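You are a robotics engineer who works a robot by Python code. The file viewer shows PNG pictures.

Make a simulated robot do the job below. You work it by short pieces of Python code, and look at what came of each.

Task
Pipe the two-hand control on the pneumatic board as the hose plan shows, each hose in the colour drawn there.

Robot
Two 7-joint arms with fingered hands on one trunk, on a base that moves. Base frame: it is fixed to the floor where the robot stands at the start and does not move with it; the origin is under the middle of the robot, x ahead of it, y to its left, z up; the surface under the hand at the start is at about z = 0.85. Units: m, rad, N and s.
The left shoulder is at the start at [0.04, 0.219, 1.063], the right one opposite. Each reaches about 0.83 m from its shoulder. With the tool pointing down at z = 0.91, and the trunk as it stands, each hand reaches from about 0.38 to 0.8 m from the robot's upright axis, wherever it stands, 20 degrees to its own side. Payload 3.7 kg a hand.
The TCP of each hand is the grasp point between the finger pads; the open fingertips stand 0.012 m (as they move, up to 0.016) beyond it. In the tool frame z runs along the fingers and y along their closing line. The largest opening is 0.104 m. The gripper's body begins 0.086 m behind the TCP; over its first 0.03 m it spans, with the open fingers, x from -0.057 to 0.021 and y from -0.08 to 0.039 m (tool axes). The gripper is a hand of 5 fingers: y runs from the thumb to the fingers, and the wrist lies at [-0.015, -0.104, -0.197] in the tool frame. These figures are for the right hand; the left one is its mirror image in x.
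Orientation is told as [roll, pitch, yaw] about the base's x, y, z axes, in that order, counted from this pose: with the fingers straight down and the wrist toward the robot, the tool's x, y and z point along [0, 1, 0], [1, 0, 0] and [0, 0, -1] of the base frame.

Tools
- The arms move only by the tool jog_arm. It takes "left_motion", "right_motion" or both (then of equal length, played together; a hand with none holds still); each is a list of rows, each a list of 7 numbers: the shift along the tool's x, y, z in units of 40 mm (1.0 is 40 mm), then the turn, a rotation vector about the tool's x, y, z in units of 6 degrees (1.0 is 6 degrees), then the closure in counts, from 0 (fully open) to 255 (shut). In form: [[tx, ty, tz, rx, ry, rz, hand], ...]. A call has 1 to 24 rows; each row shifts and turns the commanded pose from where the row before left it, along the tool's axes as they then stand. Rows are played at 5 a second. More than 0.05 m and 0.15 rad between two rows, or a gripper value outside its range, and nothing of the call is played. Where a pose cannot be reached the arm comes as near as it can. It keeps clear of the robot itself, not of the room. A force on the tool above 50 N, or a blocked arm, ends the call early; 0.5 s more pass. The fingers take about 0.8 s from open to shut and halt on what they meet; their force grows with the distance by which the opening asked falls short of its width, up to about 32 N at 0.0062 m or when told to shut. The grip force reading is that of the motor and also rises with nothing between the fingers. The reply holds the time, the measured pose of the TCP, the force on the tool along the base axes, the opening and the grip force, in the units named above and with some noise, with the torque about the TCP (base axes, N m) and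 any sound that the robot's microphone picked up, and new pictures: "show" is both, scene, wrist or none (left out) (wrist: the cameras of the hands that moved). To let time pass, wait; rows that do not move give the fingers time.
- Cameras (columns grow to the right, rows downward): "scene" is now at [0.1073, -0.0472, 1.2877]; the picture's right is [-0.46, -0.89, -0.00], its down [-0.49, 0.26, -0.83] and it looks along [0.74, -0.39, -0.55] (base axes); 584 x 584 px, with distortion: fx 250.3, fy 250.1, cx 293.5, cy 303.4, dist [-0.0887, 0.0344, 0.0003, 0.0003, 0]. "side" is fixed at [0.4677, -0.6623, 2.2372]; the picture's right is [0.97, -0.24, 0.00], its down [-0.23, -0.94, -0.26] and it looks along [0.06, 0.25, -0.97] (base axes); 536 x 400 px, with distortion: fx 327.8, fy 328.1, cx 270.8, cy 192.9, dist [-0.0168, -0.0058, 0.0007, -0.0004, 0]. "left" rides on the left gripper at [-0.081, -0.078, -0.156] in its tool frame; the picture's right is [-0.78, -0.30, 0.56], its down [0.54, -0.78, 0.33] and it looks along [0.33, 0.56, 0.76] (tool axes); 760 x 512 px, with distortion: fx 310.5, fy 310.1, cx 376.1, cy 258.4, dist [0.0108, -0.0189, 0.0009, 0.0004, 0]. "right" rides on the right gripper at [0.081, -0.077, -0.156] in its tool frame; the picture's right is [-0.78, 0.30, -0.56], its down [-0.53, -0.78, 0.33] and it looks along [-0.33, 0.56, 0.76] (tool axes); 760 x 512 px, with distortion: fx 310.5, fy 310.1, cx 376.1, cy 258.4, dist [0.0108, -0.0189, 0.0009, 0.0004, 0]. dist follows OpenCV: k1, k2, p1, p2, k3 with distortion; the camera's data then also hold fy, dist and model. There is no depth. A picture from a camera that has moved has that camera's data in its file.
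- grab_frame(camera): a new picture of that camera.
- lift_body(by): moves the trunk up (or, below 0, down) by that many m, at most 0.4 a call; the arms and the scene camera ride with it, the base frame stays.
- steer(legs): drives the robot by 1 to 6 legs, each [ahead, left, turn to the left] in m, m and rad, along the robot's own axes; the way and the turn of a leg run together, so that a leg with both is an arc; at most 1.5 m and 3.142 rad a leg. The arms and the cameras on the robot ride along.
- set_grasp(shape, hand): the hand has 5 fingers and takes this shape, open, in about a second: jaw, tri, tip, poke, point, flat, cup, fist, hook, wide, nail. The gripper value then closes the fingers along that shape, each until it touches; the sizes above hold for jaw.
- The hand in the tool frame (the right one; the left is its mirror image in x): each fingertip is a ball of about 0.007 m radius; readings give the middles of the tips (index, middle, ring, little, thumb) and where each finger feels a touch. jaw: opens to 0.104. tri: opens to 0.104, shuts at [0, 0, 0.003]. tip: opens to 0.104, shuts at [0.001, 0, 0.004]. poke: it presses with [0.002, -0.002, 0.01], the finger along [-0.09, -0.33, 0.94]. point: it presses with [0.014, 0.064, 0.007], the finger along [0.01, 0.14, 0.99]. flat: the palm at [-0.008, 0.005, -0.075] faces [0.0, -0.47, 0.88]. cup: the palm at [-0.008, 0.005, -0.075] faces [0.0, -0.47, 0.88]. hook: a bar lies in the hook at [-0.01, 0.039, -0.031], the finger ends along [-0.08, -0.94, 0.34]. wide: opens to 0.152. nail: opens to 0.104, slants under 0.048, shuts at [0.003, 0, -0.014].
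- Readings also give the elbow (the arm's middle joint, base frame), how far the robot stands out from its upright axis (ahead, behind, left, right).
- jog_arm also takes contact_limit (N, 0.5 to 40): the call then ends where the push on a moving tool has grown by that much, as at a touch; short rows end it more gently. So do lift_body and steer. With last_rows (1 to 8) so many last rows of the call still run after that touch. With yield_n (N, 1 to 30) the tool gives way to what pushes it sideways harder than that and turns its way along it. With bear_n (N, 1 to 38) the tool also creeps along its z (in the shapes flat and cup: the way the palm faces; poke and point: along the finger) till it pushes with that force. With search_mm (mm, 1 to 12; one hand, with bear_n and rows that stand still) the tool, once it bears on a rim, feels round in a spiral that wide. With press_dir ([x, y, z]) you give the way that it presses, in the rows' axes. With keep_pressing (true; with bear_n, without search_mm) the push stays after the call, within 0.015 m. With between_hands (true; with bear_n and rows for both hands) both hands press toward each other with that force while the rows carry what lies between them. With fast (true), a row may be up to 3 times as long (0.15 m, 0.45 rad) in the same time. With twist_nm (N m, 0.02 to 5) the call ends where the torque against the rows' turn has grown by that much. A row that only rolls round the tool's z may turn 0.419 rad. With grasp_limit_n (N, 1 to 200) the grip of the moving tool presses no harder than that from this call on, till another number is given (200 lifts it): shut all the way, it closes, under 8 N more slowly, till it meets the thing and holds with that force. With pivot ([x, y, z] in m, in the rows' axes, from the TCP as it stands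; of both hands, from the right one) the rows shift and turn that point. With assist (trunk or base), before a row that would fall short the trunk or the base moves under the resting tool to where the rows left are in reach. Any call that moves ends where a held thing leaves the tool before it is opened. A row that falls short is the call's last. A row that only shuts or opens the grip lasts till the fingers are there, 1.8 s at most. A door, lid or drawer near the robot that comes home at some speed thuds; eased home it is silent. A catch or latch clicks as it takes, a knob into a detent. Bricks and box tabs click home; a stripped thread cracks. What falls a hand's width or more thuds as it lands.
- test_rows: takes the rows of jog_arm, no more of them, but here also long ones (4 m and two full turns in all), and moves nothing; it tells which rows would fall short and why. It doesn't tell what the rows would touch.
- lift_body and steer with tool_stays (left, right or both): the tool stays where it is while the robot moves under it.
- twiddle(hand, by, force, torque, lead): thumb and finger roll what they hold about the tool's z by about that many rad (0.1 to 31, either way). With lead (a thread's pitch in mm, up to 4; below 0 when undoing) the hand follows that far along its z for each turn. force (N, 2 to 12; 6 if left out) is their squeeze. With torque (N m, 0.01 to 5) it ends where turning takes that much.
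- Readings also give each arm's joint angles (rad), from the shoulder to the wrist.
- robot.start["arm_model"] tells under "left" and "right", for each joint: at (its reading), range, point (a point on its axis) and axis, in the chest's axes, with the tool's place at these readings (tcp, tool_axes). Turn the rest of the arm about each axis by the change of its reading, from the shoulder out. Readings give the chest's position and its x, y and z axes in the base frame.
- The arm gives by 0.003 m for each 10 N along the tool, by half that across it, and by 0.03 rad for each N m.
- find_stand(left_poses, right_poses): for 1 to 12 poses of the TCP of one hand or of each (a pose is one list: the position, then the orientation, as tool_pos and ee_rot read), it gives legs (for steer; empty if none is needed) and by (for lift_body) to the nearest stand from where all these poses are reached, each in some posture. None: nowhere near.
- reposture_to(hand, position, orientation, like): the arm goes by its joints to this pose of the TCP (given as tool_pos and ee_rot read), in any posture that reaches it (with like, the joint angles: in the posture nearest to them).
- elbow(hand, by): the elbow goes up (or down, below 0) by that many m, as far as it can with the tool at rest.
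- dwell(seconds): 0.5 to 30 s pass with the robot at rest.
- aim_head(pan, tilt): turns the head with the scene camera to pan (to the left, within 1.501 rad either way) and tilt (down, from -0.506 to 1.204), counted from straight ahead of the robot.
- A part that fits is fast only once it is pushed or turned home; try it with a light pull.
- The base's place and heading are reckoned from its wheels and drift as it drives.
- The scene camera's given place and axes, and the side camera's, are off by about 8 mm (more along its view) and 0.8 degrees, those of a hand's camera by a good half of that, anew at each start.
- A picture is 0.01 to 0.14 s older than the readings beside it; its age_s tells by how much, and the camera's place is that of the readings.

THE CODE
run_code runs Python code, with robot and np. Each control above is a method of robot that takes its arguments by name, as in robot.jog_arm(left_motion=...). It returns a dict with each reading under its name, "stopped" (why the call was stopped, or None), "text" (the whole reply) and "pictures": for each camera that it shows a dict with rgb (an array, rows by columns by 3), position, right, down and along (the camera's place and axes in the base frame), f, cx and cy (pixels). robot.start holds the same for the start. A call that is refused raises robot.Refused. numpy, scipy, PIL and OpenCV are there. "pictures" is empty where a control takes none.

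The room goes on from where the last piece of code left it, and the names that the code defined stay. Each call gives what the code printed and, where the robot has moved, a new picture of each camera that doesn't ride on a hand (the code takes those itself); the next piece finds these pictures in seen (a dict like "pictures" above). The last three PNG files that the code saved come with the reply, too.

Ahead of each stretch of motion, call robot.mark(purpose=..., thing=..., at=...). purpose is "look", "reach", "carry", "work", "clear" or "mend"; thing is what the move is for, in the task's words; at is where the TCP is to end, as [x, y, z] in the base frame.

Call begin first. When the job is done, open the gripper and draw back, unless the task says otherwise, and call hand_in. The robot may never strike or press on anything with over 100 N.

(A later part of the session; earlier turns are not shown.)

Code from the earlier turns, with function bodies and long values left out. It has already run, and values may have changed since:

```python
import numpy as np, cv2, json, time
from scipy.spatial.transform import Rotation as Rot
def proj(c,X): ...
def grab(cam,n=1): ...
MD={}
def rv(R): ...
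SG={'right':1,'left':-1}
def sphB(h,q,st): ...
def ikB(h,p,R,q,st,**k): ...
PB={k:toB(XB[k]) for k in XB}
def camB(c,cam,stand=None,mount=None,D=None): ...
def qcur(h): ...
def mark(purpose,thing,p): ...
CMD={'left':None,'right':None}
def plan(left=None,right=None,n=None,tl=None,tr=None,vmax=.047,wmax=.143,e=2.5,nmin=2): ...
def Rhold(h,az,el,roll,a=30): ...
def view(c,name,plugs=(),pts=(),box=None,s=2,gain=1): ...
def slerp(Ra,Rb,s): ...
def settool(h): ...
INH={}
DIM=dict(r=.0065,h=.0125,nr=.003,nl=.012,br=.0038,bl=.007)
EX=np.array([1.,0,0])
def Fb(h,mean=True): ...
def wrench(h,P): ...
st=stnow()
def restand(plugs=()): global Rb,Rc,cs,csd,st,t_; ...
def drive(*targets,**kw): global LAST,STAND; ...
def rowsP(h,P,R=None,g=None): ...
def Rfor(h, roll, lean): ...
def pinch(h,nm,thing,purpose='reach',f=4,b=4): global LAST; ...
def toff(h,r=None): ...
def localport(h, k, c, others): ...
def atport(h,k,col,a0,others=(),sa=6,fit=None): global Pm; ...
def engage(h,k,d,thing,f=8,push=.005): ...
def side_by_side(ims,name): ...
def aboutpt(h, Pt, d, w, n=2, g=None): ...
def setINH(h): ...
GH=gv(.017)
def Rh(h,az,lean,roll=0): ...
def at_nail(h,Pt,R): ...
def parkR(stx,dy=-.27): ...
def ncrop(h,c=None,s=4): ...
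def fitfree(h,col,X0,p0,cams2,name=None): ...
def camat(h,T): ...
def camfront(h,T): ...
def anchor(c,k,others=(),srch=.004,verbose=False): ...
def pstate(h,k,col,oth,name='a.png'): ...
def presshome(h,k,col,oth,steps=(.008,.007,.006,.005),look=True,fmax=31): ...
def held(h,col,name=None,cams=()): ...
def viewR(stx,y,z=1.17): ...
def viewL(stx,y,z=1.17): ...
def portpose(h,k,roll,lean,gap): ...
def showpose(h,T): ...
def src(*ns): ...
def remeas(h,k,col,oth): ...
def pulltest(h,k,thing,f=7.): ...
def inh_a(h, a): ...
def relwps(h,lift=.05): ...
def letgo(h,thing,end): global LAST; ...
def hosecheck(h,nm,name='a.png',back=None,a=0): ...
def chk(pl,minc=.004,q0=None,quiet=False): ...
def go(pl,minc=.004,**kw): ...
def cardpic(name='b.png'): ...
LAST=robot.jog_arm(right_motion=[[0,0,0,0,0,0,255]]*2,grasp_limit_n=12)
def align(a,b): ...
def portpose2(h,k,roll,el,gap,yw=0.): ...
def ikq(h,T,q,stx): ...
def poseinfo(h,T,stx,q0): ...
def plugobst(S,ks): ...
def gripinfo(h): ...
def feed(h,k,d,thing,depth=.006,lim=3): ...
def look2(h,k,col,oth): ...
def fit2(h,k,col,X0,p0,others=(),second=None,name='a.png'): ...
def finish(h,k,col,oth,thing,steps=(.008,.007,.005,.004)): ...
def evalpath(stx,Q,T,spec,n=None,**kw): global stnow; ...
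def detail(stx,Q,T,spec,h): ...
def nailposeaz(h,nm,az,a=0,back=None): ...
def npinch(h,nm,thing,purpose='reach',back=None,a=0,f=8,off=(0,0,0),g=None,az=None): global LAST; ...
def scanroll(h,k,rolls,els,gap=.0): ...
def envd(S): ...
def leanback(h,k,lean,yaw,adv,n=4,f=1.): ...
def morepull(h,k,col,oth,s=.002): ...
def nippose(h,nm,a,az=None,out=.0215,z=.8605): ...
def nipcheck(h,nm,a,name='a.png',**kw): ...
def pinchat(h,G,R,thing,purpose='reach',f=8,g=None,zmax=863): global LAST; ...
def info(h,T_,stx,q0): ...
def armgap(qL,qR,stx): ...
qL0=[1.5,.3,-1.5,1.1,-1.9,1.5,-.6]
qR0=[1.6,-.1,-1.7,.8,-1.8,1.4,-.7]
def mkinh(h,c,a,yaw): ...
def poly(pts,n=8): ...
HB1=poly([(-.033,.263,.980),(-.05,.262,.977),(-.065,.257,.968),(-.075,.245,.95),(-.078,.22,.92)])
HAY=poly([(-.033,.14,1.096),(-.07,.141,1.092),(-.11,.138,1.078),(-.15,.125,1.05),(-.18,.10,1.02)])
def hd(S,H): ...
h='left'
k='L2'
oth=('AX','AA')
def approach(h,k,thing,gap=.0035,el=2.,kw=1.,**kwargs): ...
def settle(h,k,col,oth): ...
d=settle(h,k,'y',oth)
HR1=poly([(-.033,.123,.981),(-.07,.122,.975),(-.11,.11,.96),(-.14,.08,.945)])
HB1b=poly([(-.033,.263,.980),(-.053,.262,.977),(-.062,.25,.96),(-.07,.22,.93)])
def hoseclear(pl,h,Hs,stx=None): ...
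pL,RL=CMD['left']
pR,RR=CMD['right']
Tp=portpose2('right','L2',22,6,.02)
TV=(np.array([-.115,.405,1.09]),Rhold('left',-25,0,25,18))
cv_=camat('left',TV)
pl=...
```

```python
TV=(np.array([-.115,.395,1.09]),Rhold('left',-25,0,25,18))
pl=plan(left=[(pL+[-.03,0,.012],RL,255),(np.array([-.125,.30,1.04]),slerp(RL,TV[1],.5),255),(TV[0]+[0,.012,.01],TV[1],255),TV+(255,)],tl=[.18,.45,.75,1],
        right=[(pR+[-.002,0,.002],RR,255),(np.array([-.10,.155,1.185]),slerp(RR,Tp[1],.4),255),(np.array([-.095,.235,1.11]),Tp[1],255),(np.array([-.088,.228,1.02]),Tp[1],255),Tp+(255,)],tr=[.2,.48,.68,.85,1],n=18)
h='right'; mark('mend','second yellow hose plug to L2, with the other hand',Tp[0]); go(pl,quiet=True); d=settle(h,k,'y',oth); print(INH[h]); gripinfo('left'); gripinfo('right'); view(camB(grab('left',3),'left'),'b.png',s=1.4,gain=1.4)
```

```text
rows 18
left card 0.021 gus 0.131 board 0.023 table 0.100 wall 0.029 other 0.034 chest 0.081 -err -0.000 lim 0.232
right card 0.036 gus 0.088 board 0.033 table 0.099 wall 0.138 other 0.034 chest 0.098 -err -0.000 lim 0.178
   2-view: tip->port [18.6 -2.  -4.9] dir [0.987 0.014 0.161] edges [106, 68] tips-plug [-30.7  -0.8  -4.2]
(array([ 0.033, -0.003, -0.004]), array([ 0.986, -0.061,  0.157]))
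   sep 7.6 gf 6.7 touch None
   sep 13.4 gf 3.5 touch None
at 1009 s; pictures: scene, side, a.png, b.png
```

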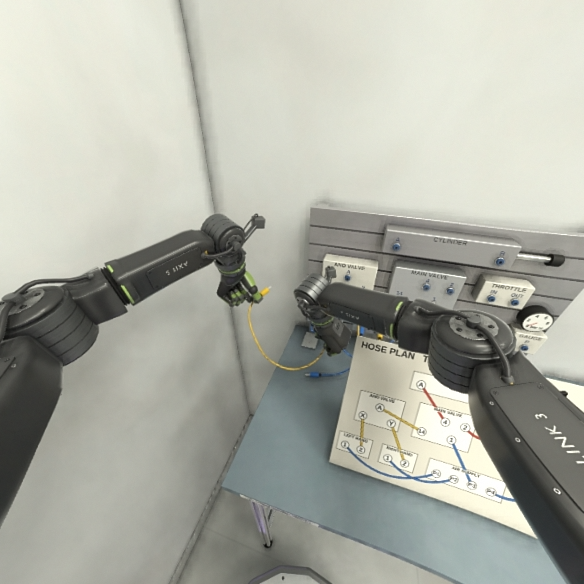

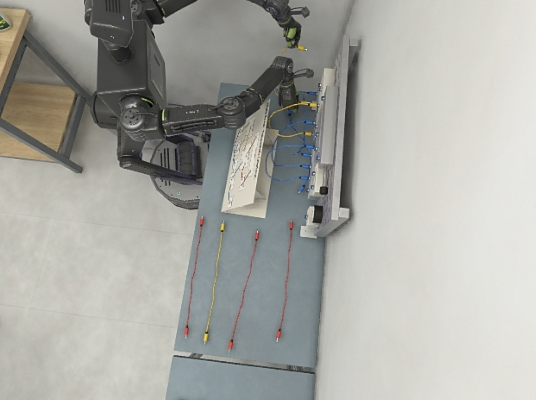

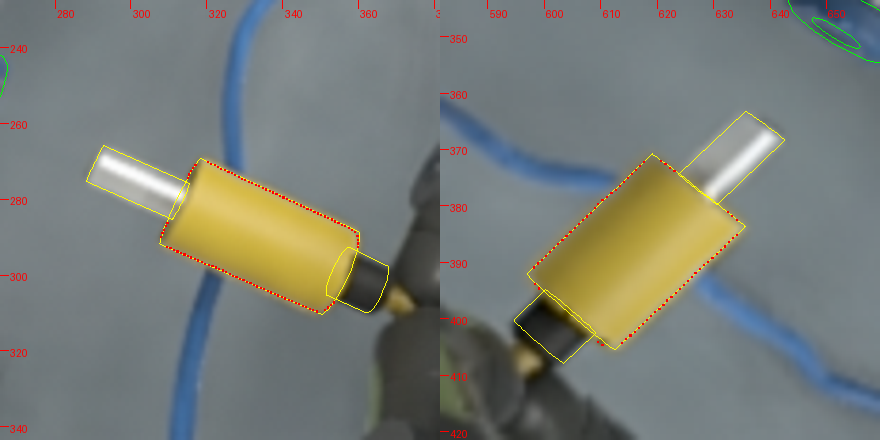

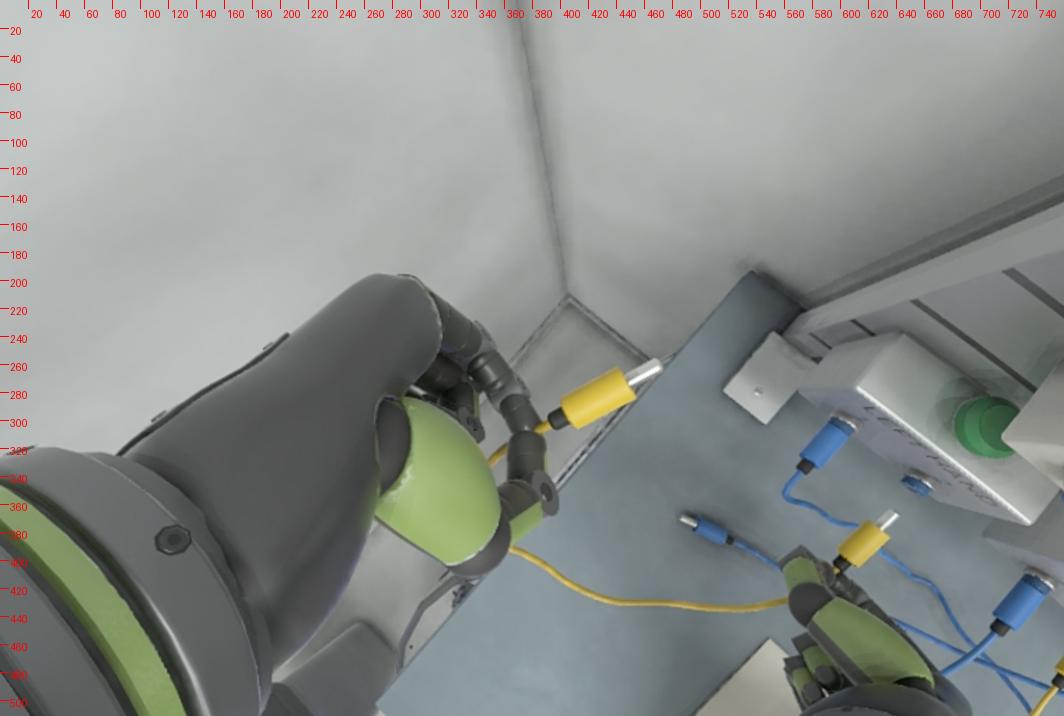

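```python
approach(h,k,'second yellow hose plug to L2',el=7,grasp_limit_n=12); d=settle(h,k,'y',oth); print(Fb(h),camfront(h,CMD[h])); gripinfo(h); gripinfo('left')
```

```text
camera [-0.021  0.22   1.153] at engagement x -0.012 plug dir [ 0.993 -0.     0.122]
rows 3
right card 0.037 gus 0.091 board 0.010 table 0.098 wall 0.115 other 0.083 chest 0.098 -err -0.000 lim 0.387
   2-view: tip->port [4.3 2.3 2.7] dir [ 0.998 -0.036  0.058] edges [102, 69] tips-plug [-31.5   0.7  -1.2]
[ 0.4 -0.3 -0.7] [-0.022  0.22   1.154]
   sep 13.3 gf 5.8 touch None
   sep 7.6 gf 6.5 touch None
at 1010 s; pictures: scene, side, a.png
```

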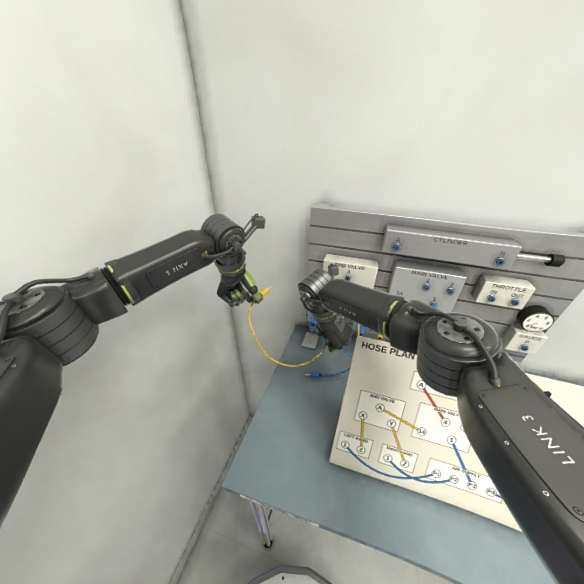

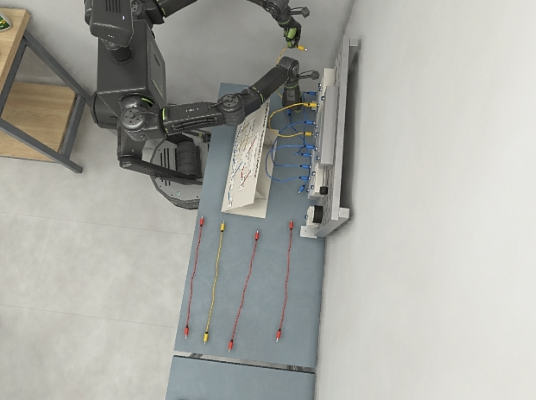

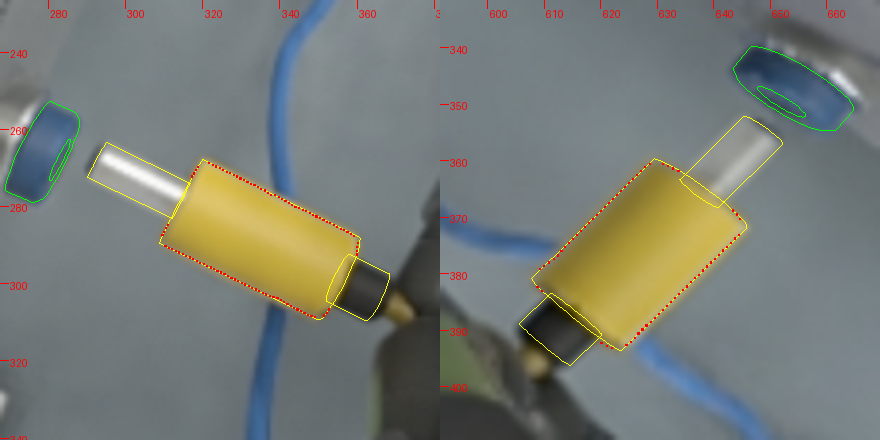

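```python
approach(h,k,'second yellow hose plug to L2',el=5.5,gap=.0028); d=settle(h,k,'y',oth)
if np.linalg.norm(d[1:])<.0016:
    feed(h,k,d,'second yellow hose plug into L2'); print(wrench(h,PB[k])); d=settle(h,k,'y',oth); print(camfront(h,CMD[h])); gripinfo(h); gripinfo('left')
```

```text
camera [-0.028  0.222  1.156] at engagement x -0.020 plug dir [ 0.995 -0.     0.096]
rows 2
right card 0.037 gus 0.093 board 0.016 table 0.100 wall 0.121 other 0.086 chest 0.101 -err -0.000 lim 0.415
   2-view: tip->port [1.9 1.4 0.6] dir [ 0.996 -0.006  0.087] edges [100, 68] tips-plug [-30.4  -0.6  -1. ]
STOPPED stopped in row 8 (right hand): the force on the tool changed by as much as was asked; the commanded pose now lies on the row's line, as far along as the tool got
  ! right joints allow a turn about the tool's z of: [0.349, -1.745]
  ! stopped in row 8 (right hand): the force on the tool changed by as much as was asked; the commanded pose now lies on the row's line, as far along as the tool got
r p [-51.  213.7 967. ] F [-1.4 -0.1 -0.8] T [ 0.   -0.01  0.  ] w 0.0000 gf 9 q [ 1.56 -0.01 -1.81  0.74 -1.77  1.49 -0.42] sw 103 dev [-3.   1.4 -1. ] 0.2deg
(array([-1.4, -0.1, -0.8]), array([-0.001, -0.032,  0.012]))
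   2-view: tip->port [-3.  -0.6 -0.4] dir [ 0.997 -0.003  0.082] edges [102, 68] tips-plug [-31.4   0.5  -1.6]
[-0.021  0.224  1.156]
   sep 11.8 gf 9.1 touch None
   sep 7.6 gf 6.7 touch None
at 1013 s; pictures: scene, side, a.png
```

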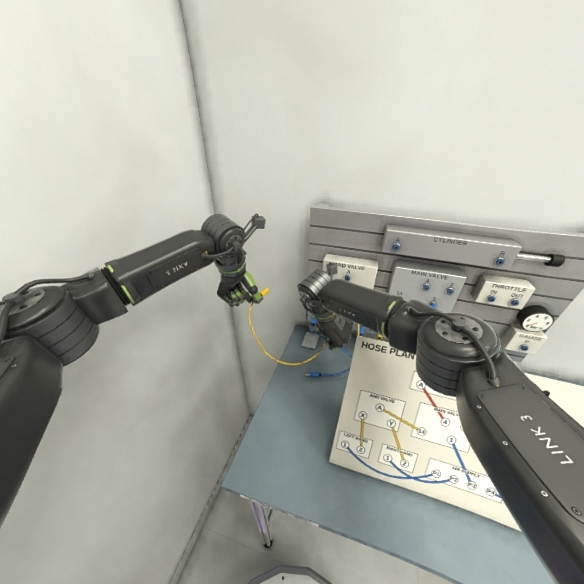

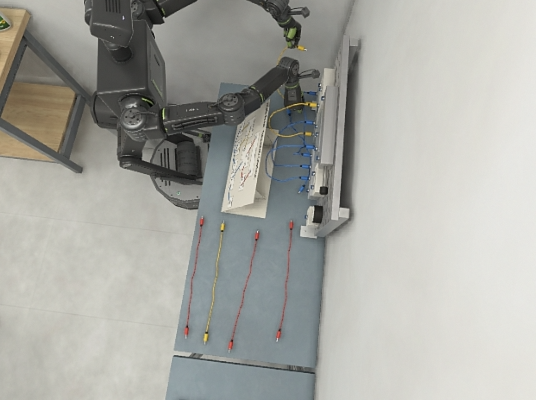

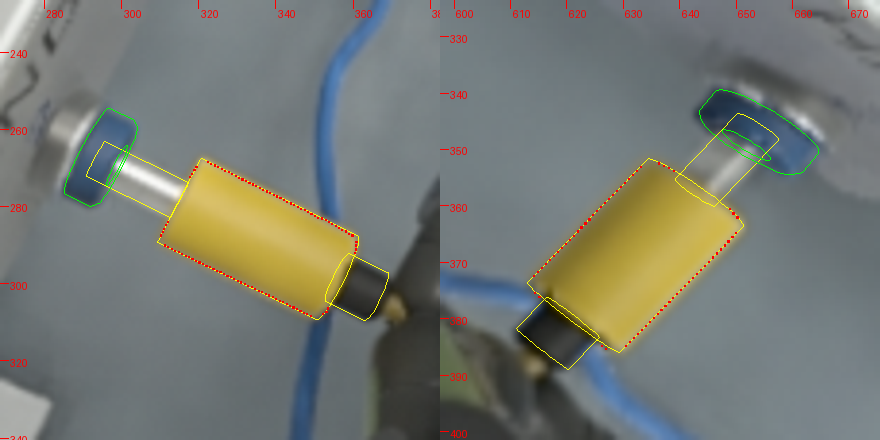

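```python
mark('work','second yellow hose plug into L2',CMD[h][0]+EX*.02)
pl=leanback(h,k,4.5,0,.006,f=.85); go(pl,quiet=True,grasp_limit_n=24); d=look2(h,k,'y',oth); print(camfront(h,CMD[h]))
```

```text
rows 4
right card 0.036 gus 0.097 board 0.013 table 0.101 wall 0.118 other 0.082 chest 0.099 -err -0.000 lim 0.398
   2-view: tip->port [-6.6 -0.2  0.4] dir [ 0.999 -0.026 -0.028] edges [99, 70] tips-plug [-28.3  -3.    1.1]
   (array([-3.1, -0.8, -0.6]), array([-0.012, -0.068,  0.019]))
   sep 8.4 gf 23.9 touch None
[-0.028  0.223  1.16 ]
at 1014 s; pictures: scene, side, a.png
```

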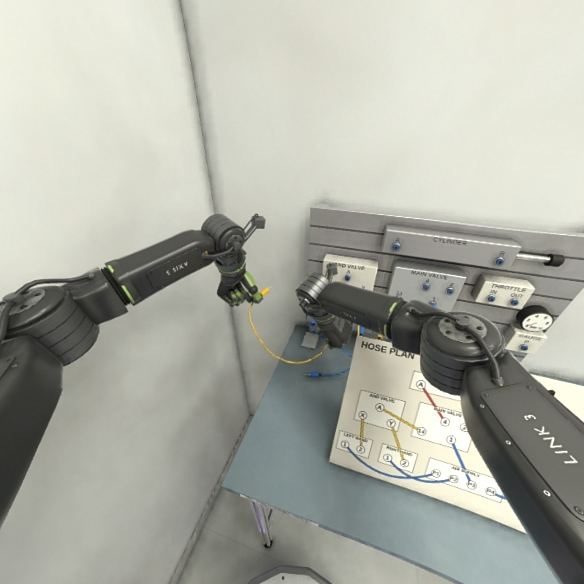

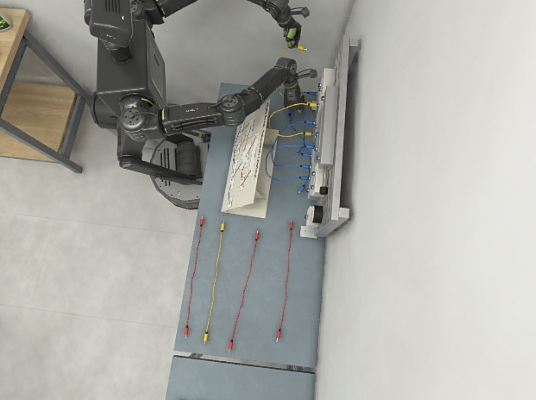

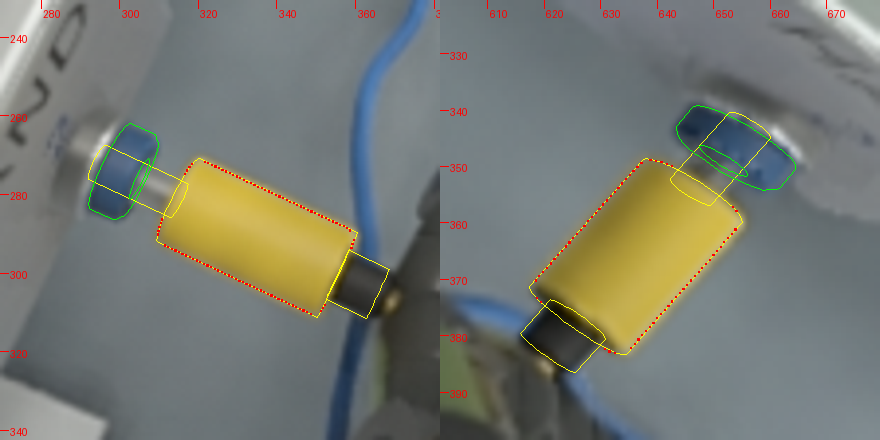

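```python
finish(h,k,'y',oth,'second yellow hose plug',steps=(.007,.007,.005,.004)); gripinfo('left')
```

```text
step 0 [-0.3 -1.2] [-14.8  -2.2   0. ] [-0.007 -0.021  0.101] NO TOUCH []
   2-view: tip->port [-7.4 -0.3 -0.5] dir [ 0.999 -0.04   0.009] edges [99, 70] tips-plug [-27.7  -1.2  -1. ]
 step 1 [-1.8 -0.4] [-19.4  -2.4  -0.5] [ 0.011 -0.075  0.121] NO TOUCH ['heard: snap']
   2-view: tip->port [-12.2  -0.2   0.2] dir [ 1.    -0.021 -0.015] edges [99, 68] tips-plug [-27.6  -2.8  -1.8]
   (array([-19.4,  -2.4,  -0.5]), array([ 0.011, -0.075,  0.121]))
   sep 6.7 gf 24.0 touch None
   pull [ 5.4  0.7 -1.1] []
   2-view: tip->port [-12.4  -0.3   0.2] dir [ 1.     0.012 -0.009] edges [99, 67] tips-plug [-31.5  -4.9  -1.8]
   (array([ 5.4,  0.7, -1.1]), array([ 0.031,  0.014, -0.063]))
   sep 5.9 gf 24.0 touch None
L2 HOLDS
   sep 7.6 gf 6.7 touch None
at 1017 s; pictures: scene, side, a.png
```

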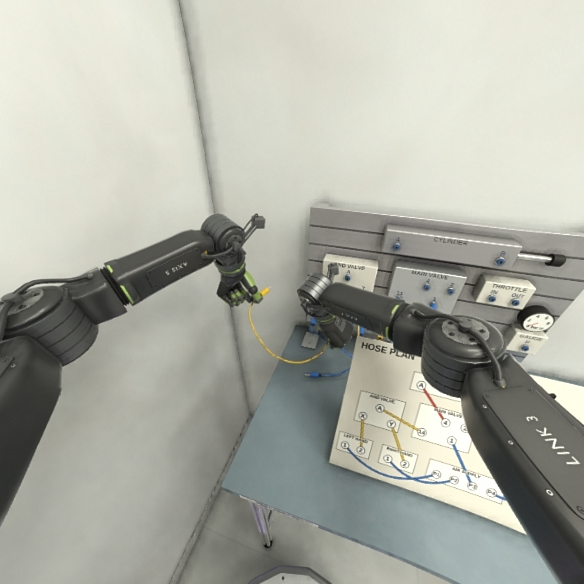

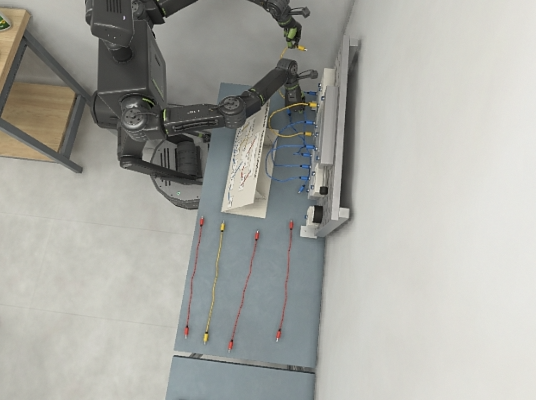

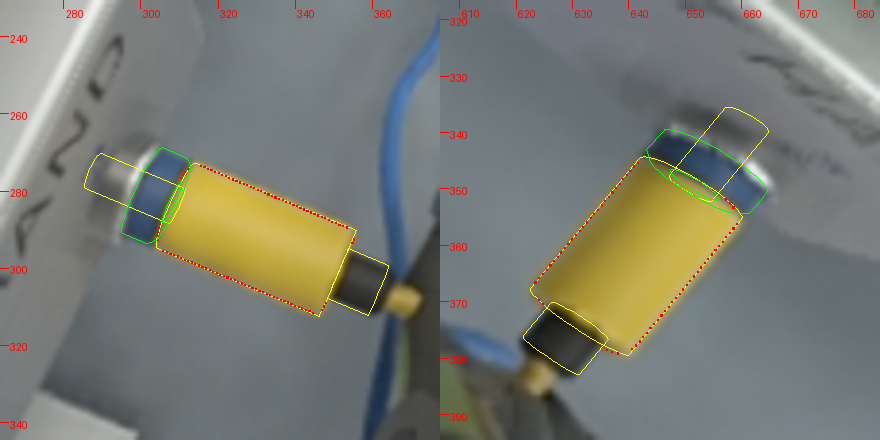

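```python
TV=(np.array([-.11,-.02,1.22]),Rhold('right',30,0,25,22)); letgo('right','second yellow hose at L2',TV[0])
h='left'; k='AX'; oth=('AA',); cr_=camB(grab('right',3),'right'); held(h,'y','a.png'); INH['left']=mkinh('left',[-35,-2,-5],14,0); Tp=portpose2(h,k,28,3,.02); showpose(h,Tp); cv_=camat('right',TV); print(proj(cv_,PB[k]))
pL,RL=CMD['left']; pR,RR=CMD['right']
pl=plan(right=[(pR+[-.004,.004,.014],RR,GH),(pR+[-.022,.022,.06],RR,GH),(np.array([-.09,.225,1.14]),RR,GH),(np.array([-.10,.12,1.21]),slerp(RR,TV[1],.4),GH),TV+(GH,)],tr=[.08,.22,.4,.62,1],
        left=[(pL+[0,.002,.002],RL,255),(Tp[0]+[-.015,.04,.008],Tp[1],255),Tp+(255,)],tl=[.52,.86,1],n=19)
chk(pl); print(hoseclear(pl,'right',[HAY]).T.round(3))
```

```text
plug in tool [-35.   -1.7  -2.9] a 6.5 yaw -0.5 boot end - pads [-10.7   0.7   4.7] [105]
   camera [-0.047  0.237  1.266] at engagement x -0.022 plug dir [ 0.999 -0.     0.052]
[[ 74.578 385.942]]
rows 19
left card 0.110 gus 0.188 board 0.070 table 0.212 wall 0.029 other 0.040 chest 0.093 -err -0.000 lim 0.337
right card 0.034 gus 0.098 board 0.012 table 0.103 wall 0.122 other 0.040 chest 0.099 -err -0.000 lim 0.185
[[0.033 0.032 0.029 0.026 0.023 0.026 0.037 0.051 0.07  0.079 0.086 0.101 0.113 0.126 0.138 0.151 0.165 0.179 0.189 0.192]]
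at 1019 s; pictures: scene, side, a.png
```

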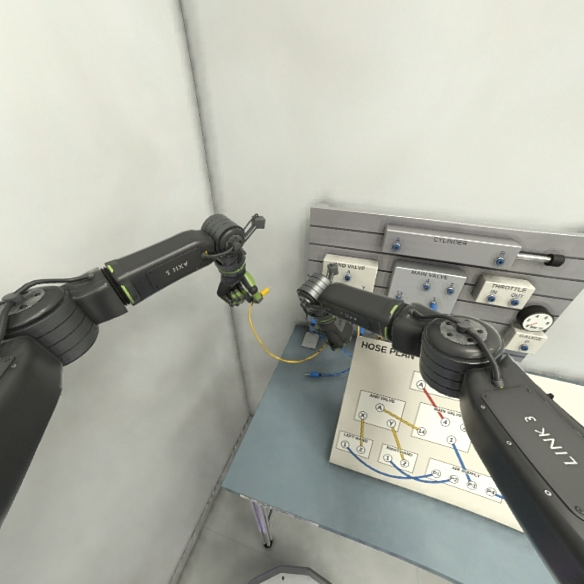

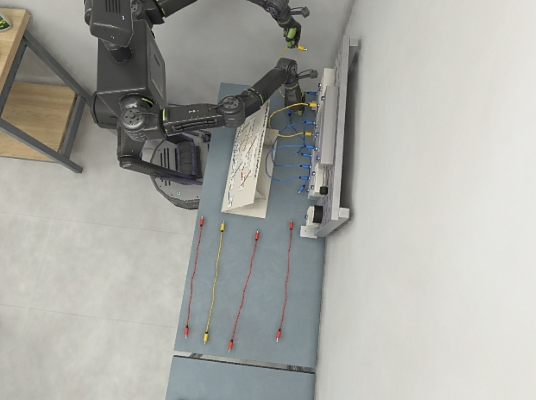

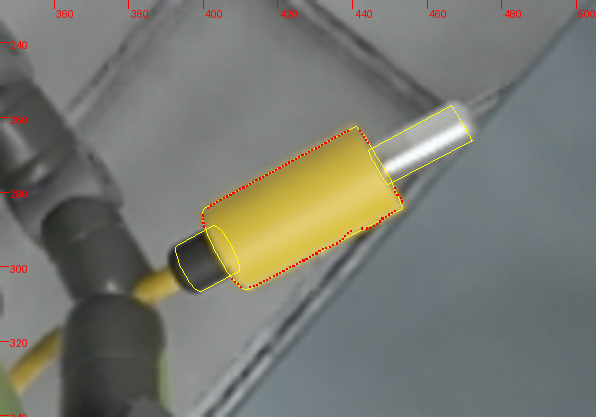

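```python
mark('carry','second yellow hose plug to AX',Tp[0]); go(pl,quiet=True); d=settle(h,k,'y',oth); print(INH[h]); gripinfo(h); view(camB(grab('right',2),'right'),'b.png',s=1.3,gain=1.4)
```

```text
rows 19
left card 0.110 gus 0.188 board 0.070 table 0.212 wall 0.029 other 0.040 chest 0.093 -err -0.000 lim 0.337
right card 0.034 gus 0.098 board 0.012 table 0.103 wall 0.122 other 0.040 chest 0.099 -err -0.000 lim 0.185
   2-view: tip->port [17.9 -0.2 -4.2] dir [ 0.995  0.098 -0.008] edges [72, 64] tips-plug [-31.4   2.3  -6.3]
(array([-0.035, -0.006, -0.005]), array([-0.963,  0.112,  0.244]))
   sep 7.6 gf 6.4 touch None
at 1024 s; pictures: scene, side, a.png, b.png
```

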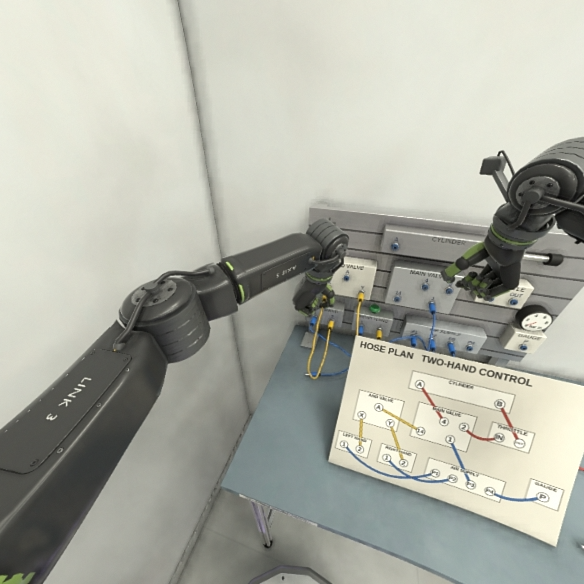

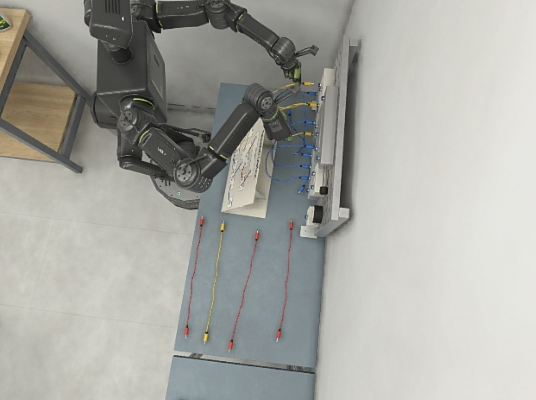

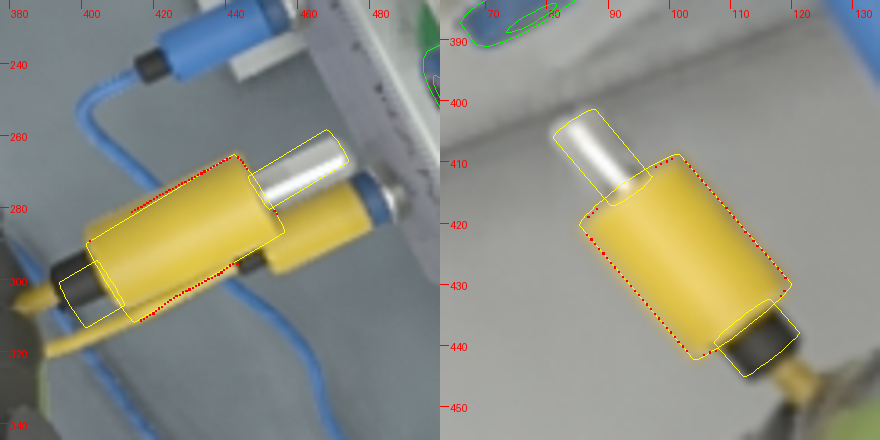

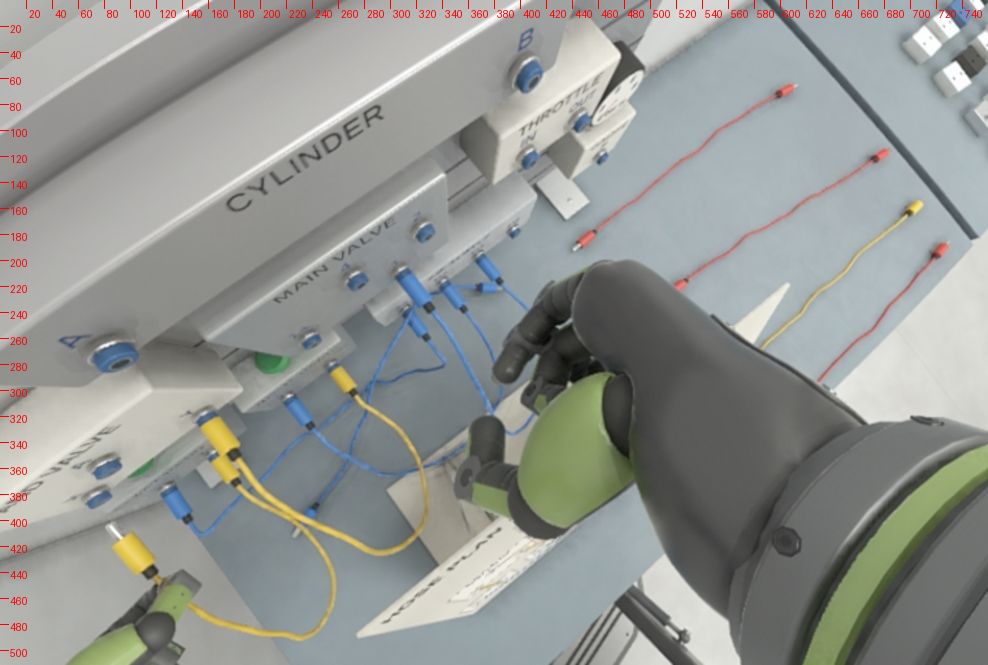

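```python
def approach(h,k,thing,gap=.0035,el=2.,kw=1.,droll=0.,**kwargs):
    tip=fit2.X+fit2.p*(DIM['h']+DIM['nl']); d=PB[k]-tip; w=rv(Rot.from_rotvec(EX*np.radians(droll)*SG[h]).as_matrix()@Rot.from_rotvec(rv(align(fit2.p,[1,0,np.tan(np.radians(el))]))*kw).as_matrix())
    dd=d-EX*gap; mark('carry',thing,CMD[h][0]+dd); n=max(2,int(np.ceil(np.linalg.norm(dd)/.006)))
    p,R=CMD[h]; S=np.linspace(0,1,n+1)[1:]; SL=np.minimum(1,S*1.4); Qs=[Rot.from_rotvec(w*s).as_matrix() for s in SL]
    pl=rowsP(h,[tip+np.r_[dd[0]*s,dd[1:]*sl]+Q@(p-tip) for s,sl,Q in zip(S,SL,Qs)],[Q@R for Q in Qs]); showpose(h,(pl[h]['P'][-1],pl[h]['R'][-1]))
    return go(pl,contact_limit=3,quiet=True,**kwargs)
approach(h,k,'second yellow hose plug to AX',el=0,kw=.25,droll=-8,gap=.0045); INH['left']=mkinh('left',[-35,-2.5,-5],14,0); d=settle(h,k,'y',oth); print(INH[h],camfront(h,CMD[h])); gripinfo(h)
```

```text
camera [-0.03   0.215  1.264] at engagement x -0.021 plug dir [0.997 0.074 0.004]
rows 3
left card 0.110 gus 0.193 board 0.054 table 0.213 wall 0.124 other 0.138 chest 0.078 -err -0.000 lim 0.201
   2-view: tip->port [ 6.7  3.5 -1.5] dir [ 0.992 -0.051  0.116] edges [109, 57] tips-plug [-32.9   3.1  -4.2]
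(array([-0.036, -0.005, -0.004]), array([-0.982, -0.036,  0.185])) [-0.035  0.214  1.265]
   sep 7.6 gf 6.7 touch None
at 1025 s; pictures: scene, side, a.png
```

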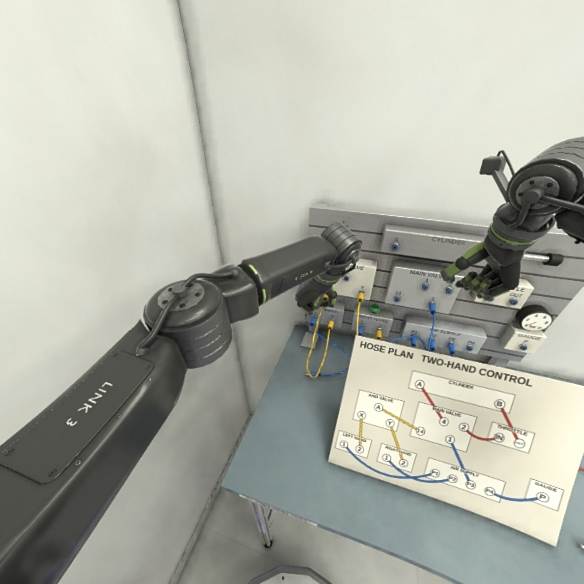

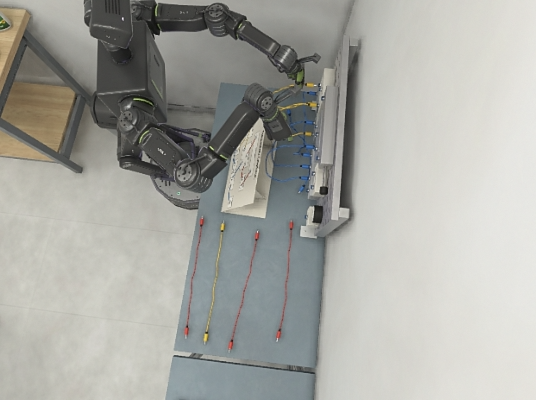

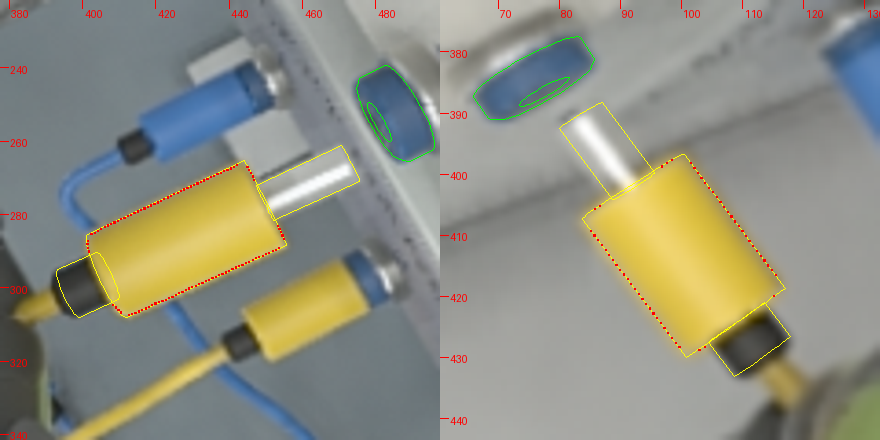

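```python
thing='yellow hose AX–L2'
d=settle(h,k,'y',oth); print(d); gripinfo(h); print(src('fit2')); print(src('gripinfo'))
```

```text
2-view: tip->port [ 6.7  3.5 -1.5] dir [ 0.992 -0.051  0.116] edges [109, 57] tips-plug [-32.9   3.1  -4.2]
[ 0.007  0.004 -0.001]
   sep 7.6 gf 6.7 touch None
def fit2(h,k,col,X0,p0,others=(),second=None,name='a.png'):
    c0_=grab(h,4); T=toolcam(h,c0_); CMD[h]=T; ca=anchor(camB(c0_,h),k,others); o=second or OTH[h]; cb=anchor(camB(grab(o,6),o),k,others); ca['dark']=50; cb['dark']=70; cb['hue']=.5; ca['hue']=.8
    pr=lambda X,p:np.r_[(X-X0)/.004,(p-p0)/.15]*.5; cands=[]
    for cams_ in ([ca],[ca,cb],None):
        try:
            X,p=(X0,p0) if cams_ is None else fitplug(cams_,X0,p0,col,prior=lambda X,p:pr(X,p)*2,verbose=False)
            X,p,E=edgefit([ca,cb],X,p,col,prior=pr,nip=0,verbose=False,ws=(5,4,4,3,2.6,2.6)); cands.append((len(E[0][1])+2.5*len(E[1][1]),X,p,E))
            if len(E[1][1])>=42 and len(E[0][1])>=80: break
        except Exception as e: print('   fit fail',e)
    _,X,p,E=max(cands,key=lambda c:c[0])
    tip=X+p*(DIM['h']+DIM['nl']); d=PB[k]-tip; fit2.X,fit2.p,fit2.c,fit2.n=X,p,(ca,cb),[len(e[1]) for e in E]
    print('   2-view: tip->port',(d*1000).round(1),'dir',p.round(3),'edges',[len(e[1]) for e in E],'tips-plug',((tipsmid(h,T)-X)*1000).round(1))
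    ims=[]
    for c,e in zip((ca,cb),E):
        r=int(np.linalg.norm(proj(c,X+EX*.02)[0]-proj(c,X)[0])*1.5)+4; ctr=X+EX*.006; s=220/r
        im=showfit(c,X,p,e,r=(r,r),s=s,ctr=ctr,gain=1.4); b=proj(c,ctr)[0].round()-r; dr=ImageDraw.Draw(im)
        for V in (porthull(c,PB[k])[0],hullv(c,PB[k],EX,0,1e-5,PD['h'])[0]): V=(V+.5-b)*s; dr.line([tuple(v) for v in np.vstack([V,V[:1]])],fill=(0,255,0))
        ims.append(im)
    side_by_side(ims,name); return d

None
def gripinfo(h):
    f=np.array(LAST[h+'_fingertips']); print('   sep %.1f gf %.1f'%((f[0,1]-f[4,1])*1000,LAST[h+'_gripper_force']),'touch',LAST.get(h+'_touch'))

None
at 1025 s; pictures: a.png
```

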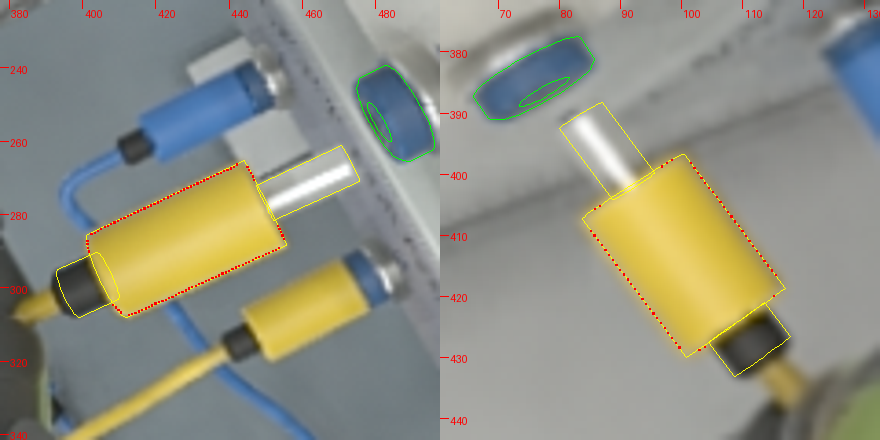

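```python
approach(h,k,thing,el=3,gap=.003); d=settle(h,k,'y',oth); print(d*1000); gripinfo(h); print(wrench(h,PB[k]))
```

```text
camera [-0.019  0.216  1.265] at engagement x -0.011 plug dir [0.999 0.    0.052]
rows 2
left card 0.113 gus 0.197 board 0.042 table 0.215 wall 0.112 other 0.133 chest 0.063 -err -0.000 lim 0.055
   2-view: tip->port [ 0.6  0.4 -0.6] dir [ 0.999 -0.003  0.04 ] edges [109, 62] tips-plug [-32.    0.4  -4.5]
[ 0.582  0.374 -0.632]
   sep 7.6 gf 6.0 touch None
(array([-1.2,  0.1,  0.6]), array([-0.025,  0.044, -0.027]))
at 1027 s; pictures: scene, side, a.png
```

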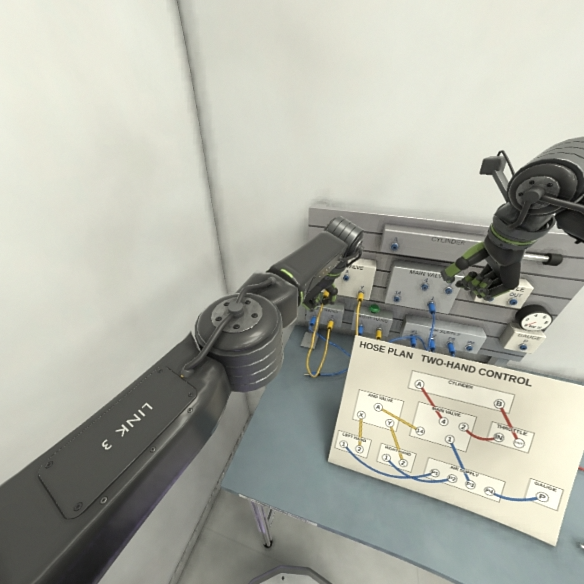

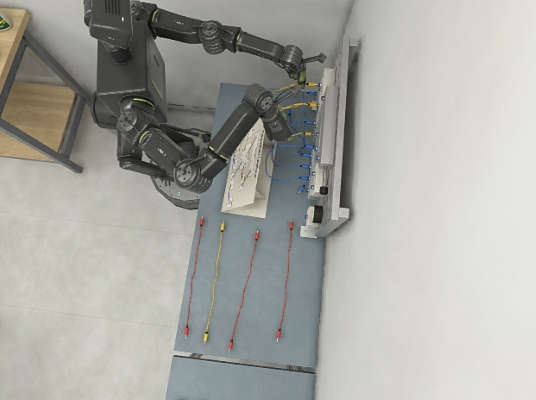

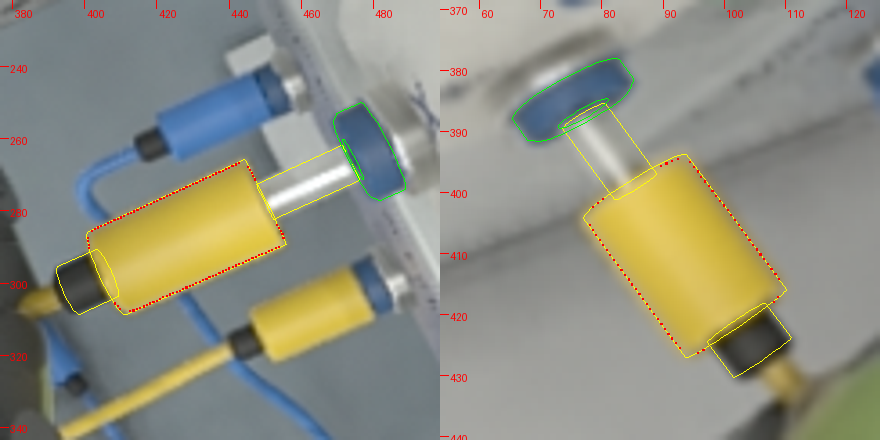

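```python
feed(h,k,d,thing,depth=.004); d=look2(h,k,'y',oth); print(d*1000)
```

```text
2-view: tip->port [-0.   0.1 -0. ] dir [ 0.999 -0.002  0.049] edges [110, 60] tips-plug [-31.3   1.3  -4.9]
   (array([-0.4,  0. , -0.1]), array([-0.005, -0.012, -0.022]))
   sep 7.6 gf 6.6 touch None
[-0.027  0.112 -0.   ]
at 1027 s; pictures: scene, side, a.png
```

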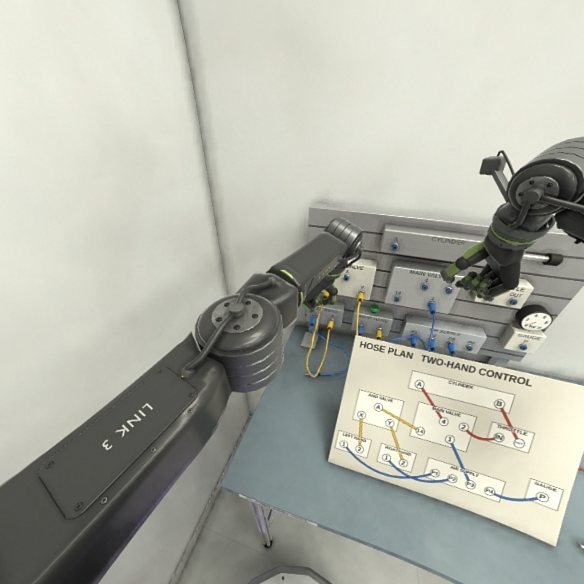

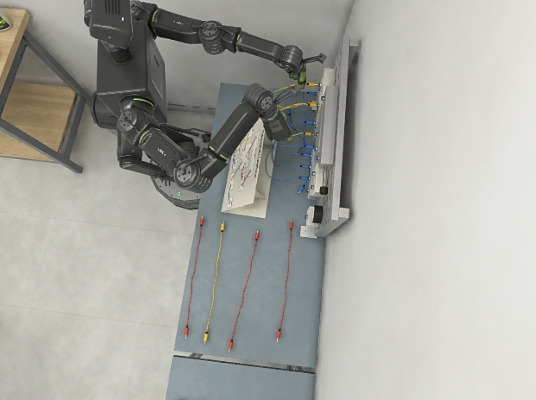

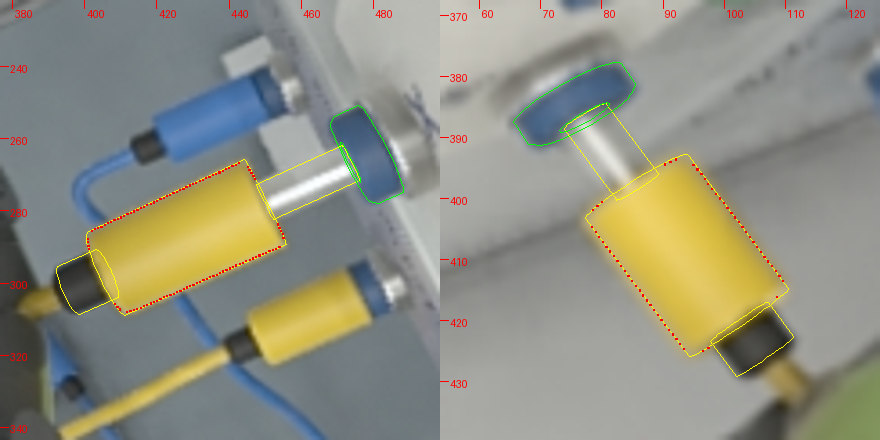

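```python
settool('left'); settool('right'); p,R=CMD['left']; print(p,qcur('left'))
Tend=(p+EX*.024,R)
for dx,dy,dh in [(0,0,0),(0,0,-.06),(0,0,-.12),(0,0,-.18),(.02,0,0),(.02,0,-.08),(0,-.04,-.12),(0,.04,-.12),(0,-.04,0),(0,.04,0)]:
    s2=(st[0]+dx,st[1]+dy,st[2]+dh,st[3])
    q,S,d_=poseinfo('left',Tend,s2,qcur('left')); q2,S2,d2=poseinfo('right',CMD['right'],s2,qcur('right'))
    print((dx,dy,dh),q.round(2),{a:round(float(np.max(b)),3) for a,b in d_.items()},'| R',round(float(np.max(d2['err'])),3),round(d2['lim'],2))
print(MD['left']['rng'])
```

```text
[-0.057  0.23   1.079] [ 1.679 -0.41  -1.578  0.134 -1.852  1.573 -1.148]
(0, 0, 0) [ 1.68 -0.37 -1.71  0.22 -1.73  1.52 -1.1 ] {'card': 0.118, 'gus': 0.205, 'board': 0.04, 'table': 0.211, 'wall': 0.11, 'err': 0.022, 'lim': 0.034} | R 0.0 0.3
(0, 0, -0.06) [ 1.67 -0.23 -1.61  0.39 -1.84  1.59 -1.01] {'card': 0.122, 'gus': 0.206, 'board': 0.032, 'table': 0.212, 'wall': 0.102, 'err': 0.013, 'lim': 0.173} | R 0.0 0.33
(0, 0, -0.12) [ 1.67 -0.3  -1.59  0.13 -1.86  1.57 -1.14] {'card': 0.13, 'gus': 0.213, 'board': 0.015, 'table': 0.213, 'wall': 0.085, 'err': 0.001, 'lim': 0.097} | R 0.0 0.36
(0, 0, -0.18) [ 1.67 -0.25 -1.59  0.11 -1.86  1.59 -1.15] {'card': 0.136, 'gus': 0.217, 'board': 0.002, 'table': 0.214, 'wall': 0.072, 'err': 0.01, 'lim': 0.076} | R 0.0 0.38
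(0.02, 0, 0) [ 1.67 -0.38 -1.6   0.2  -1.84  1.57 -1.11] {'card': 0.127, 'gus': 0.211, 'board': 0.021, 'table': 0.212, 'wall': 0.091, 'err': 0.007, 'lim': 0.02} | R 0.0 0.28
(0.02, 0, -0.08) [ 1.67 -0.36 -1.59  0.09 -1.85  1.59 -1.16] {'card': 0.135, 'gus': 0.216, 'board': 0.005, 'table': 0.213, 'wall': 0.075, 'err': 0.007, 'lim': 0.04} | R 0.0 0.32
(0, -0.04, -0.12) [ 1.67 -0.25 -1.59  0.09 -1.86  1.56 -1.22] {'card': 0.134, 'gus': 0.216, 'board': 0.007, 'table': 0.213, 'wall': 0.077, 'err': 0.006, 'lim': 0.06} | R 0.0 0.36
(0, 0.04, -0.12) [ 1.67 -0.24 -1.57  0.37 -1.88  1.61 -0.97] {'card': 0.125, 'gus': 0.21, 'board': 0.028, 'table': 0.212, 'wall': 0.098, 'err': 0.013, 'lim': 0.159} | R 0.0 0.36
(0, -0.04, 0) [ 1.67 -0.22 -1.61  0.4  -1.83  1.55 -1.07] {'card': 0.118, 'gus': 0.203, 'board': 0.037, 'table': 0.211, 'wall': 0.107, 'err': 0.017, 'lim': 0.185} | R 0.0 0.31
(0, 0.04, 0) [ 1.65 -0.38 -1.42  0.26 -2.01  1.56 -1.04] {'card': 0.128, 'gus': 0.214, 'board': 0.045, 'table': 0.211, 'wall': 0.115, 'err': 0.035, 'lim': 0.02} | R 0.0 0.3
[[-1.152  2.967]
 [-0.401  2.566]
 [-2.566  2.566]
 [ 0.035  2.513]
 [-2.862  2.862]
 [-2.007  2.007]
 [-3.002  3.002]]
at 1027 s; pictures: none, as the robot has not moved
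```

```python
mark('carry',thing+' (turn the base for reach)',CMD['left'][0])
drive((st[0],st[1],st[2]-.15),tool_stays='both'); restand(); settool('left'); settool('right')
print(CMD['left'][0],qcur('left'),qcur('right')); print(LAST['text'][:400])
d=settle(h,k,'y',oth); gripinfo(h); print(wrench(h,PB[k]))
```

```text
stand [-0.693  0.114  0.09   1.237] None []
  stand fit n 21 shift [-0.5  0.6  0.3] rms 0.11
  st [-0.694  0.114  0.09   1.237]
[-0.061  0.229  1.08 ] [ 1.682  0.072 -1.578  0.853 -1.843  1.688 -0.78 ] [ 1.97   0.672 -1.555  1.461 -1.614  1.656 -1.03 ]
t: 1029.7
left_tool_pos: [0.7894, 0.0163, 1.0786]
left_ee_rot: [-0.237, 0.354, 1.194]
left_contact_force: [0.5, 0.3, 0.2]
left_torque: [-0.01, -0.01, -0.01]
left_grip_width: 0.0
left_gripper_force: 6.5
left_shape: nail
left_fingertips: [[-0.005, -0.0009, -0.0141], [0.0093, -0.0018, -0.0596], [0.0253, -0.0042, -0.0664], [0.0369, -0.0048, -0.0707], [-0.0022, -0.0085, -0.0151]]
left_joint angles: [1.
   2-view: tip->port [ 3.1  1.8 -3. ] dir [ 0.994 -0.036  0.1  ] edges [111, 60] tips-plug [-32.2   1.1  -5.5]
   sep 7.6 gf 6.5 touch None
(array([0.3, 0.5, 0.2]), array([ 0.002, -0.006, -0.039]))
at 1030 s; pictures: scene, side, a.png
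```

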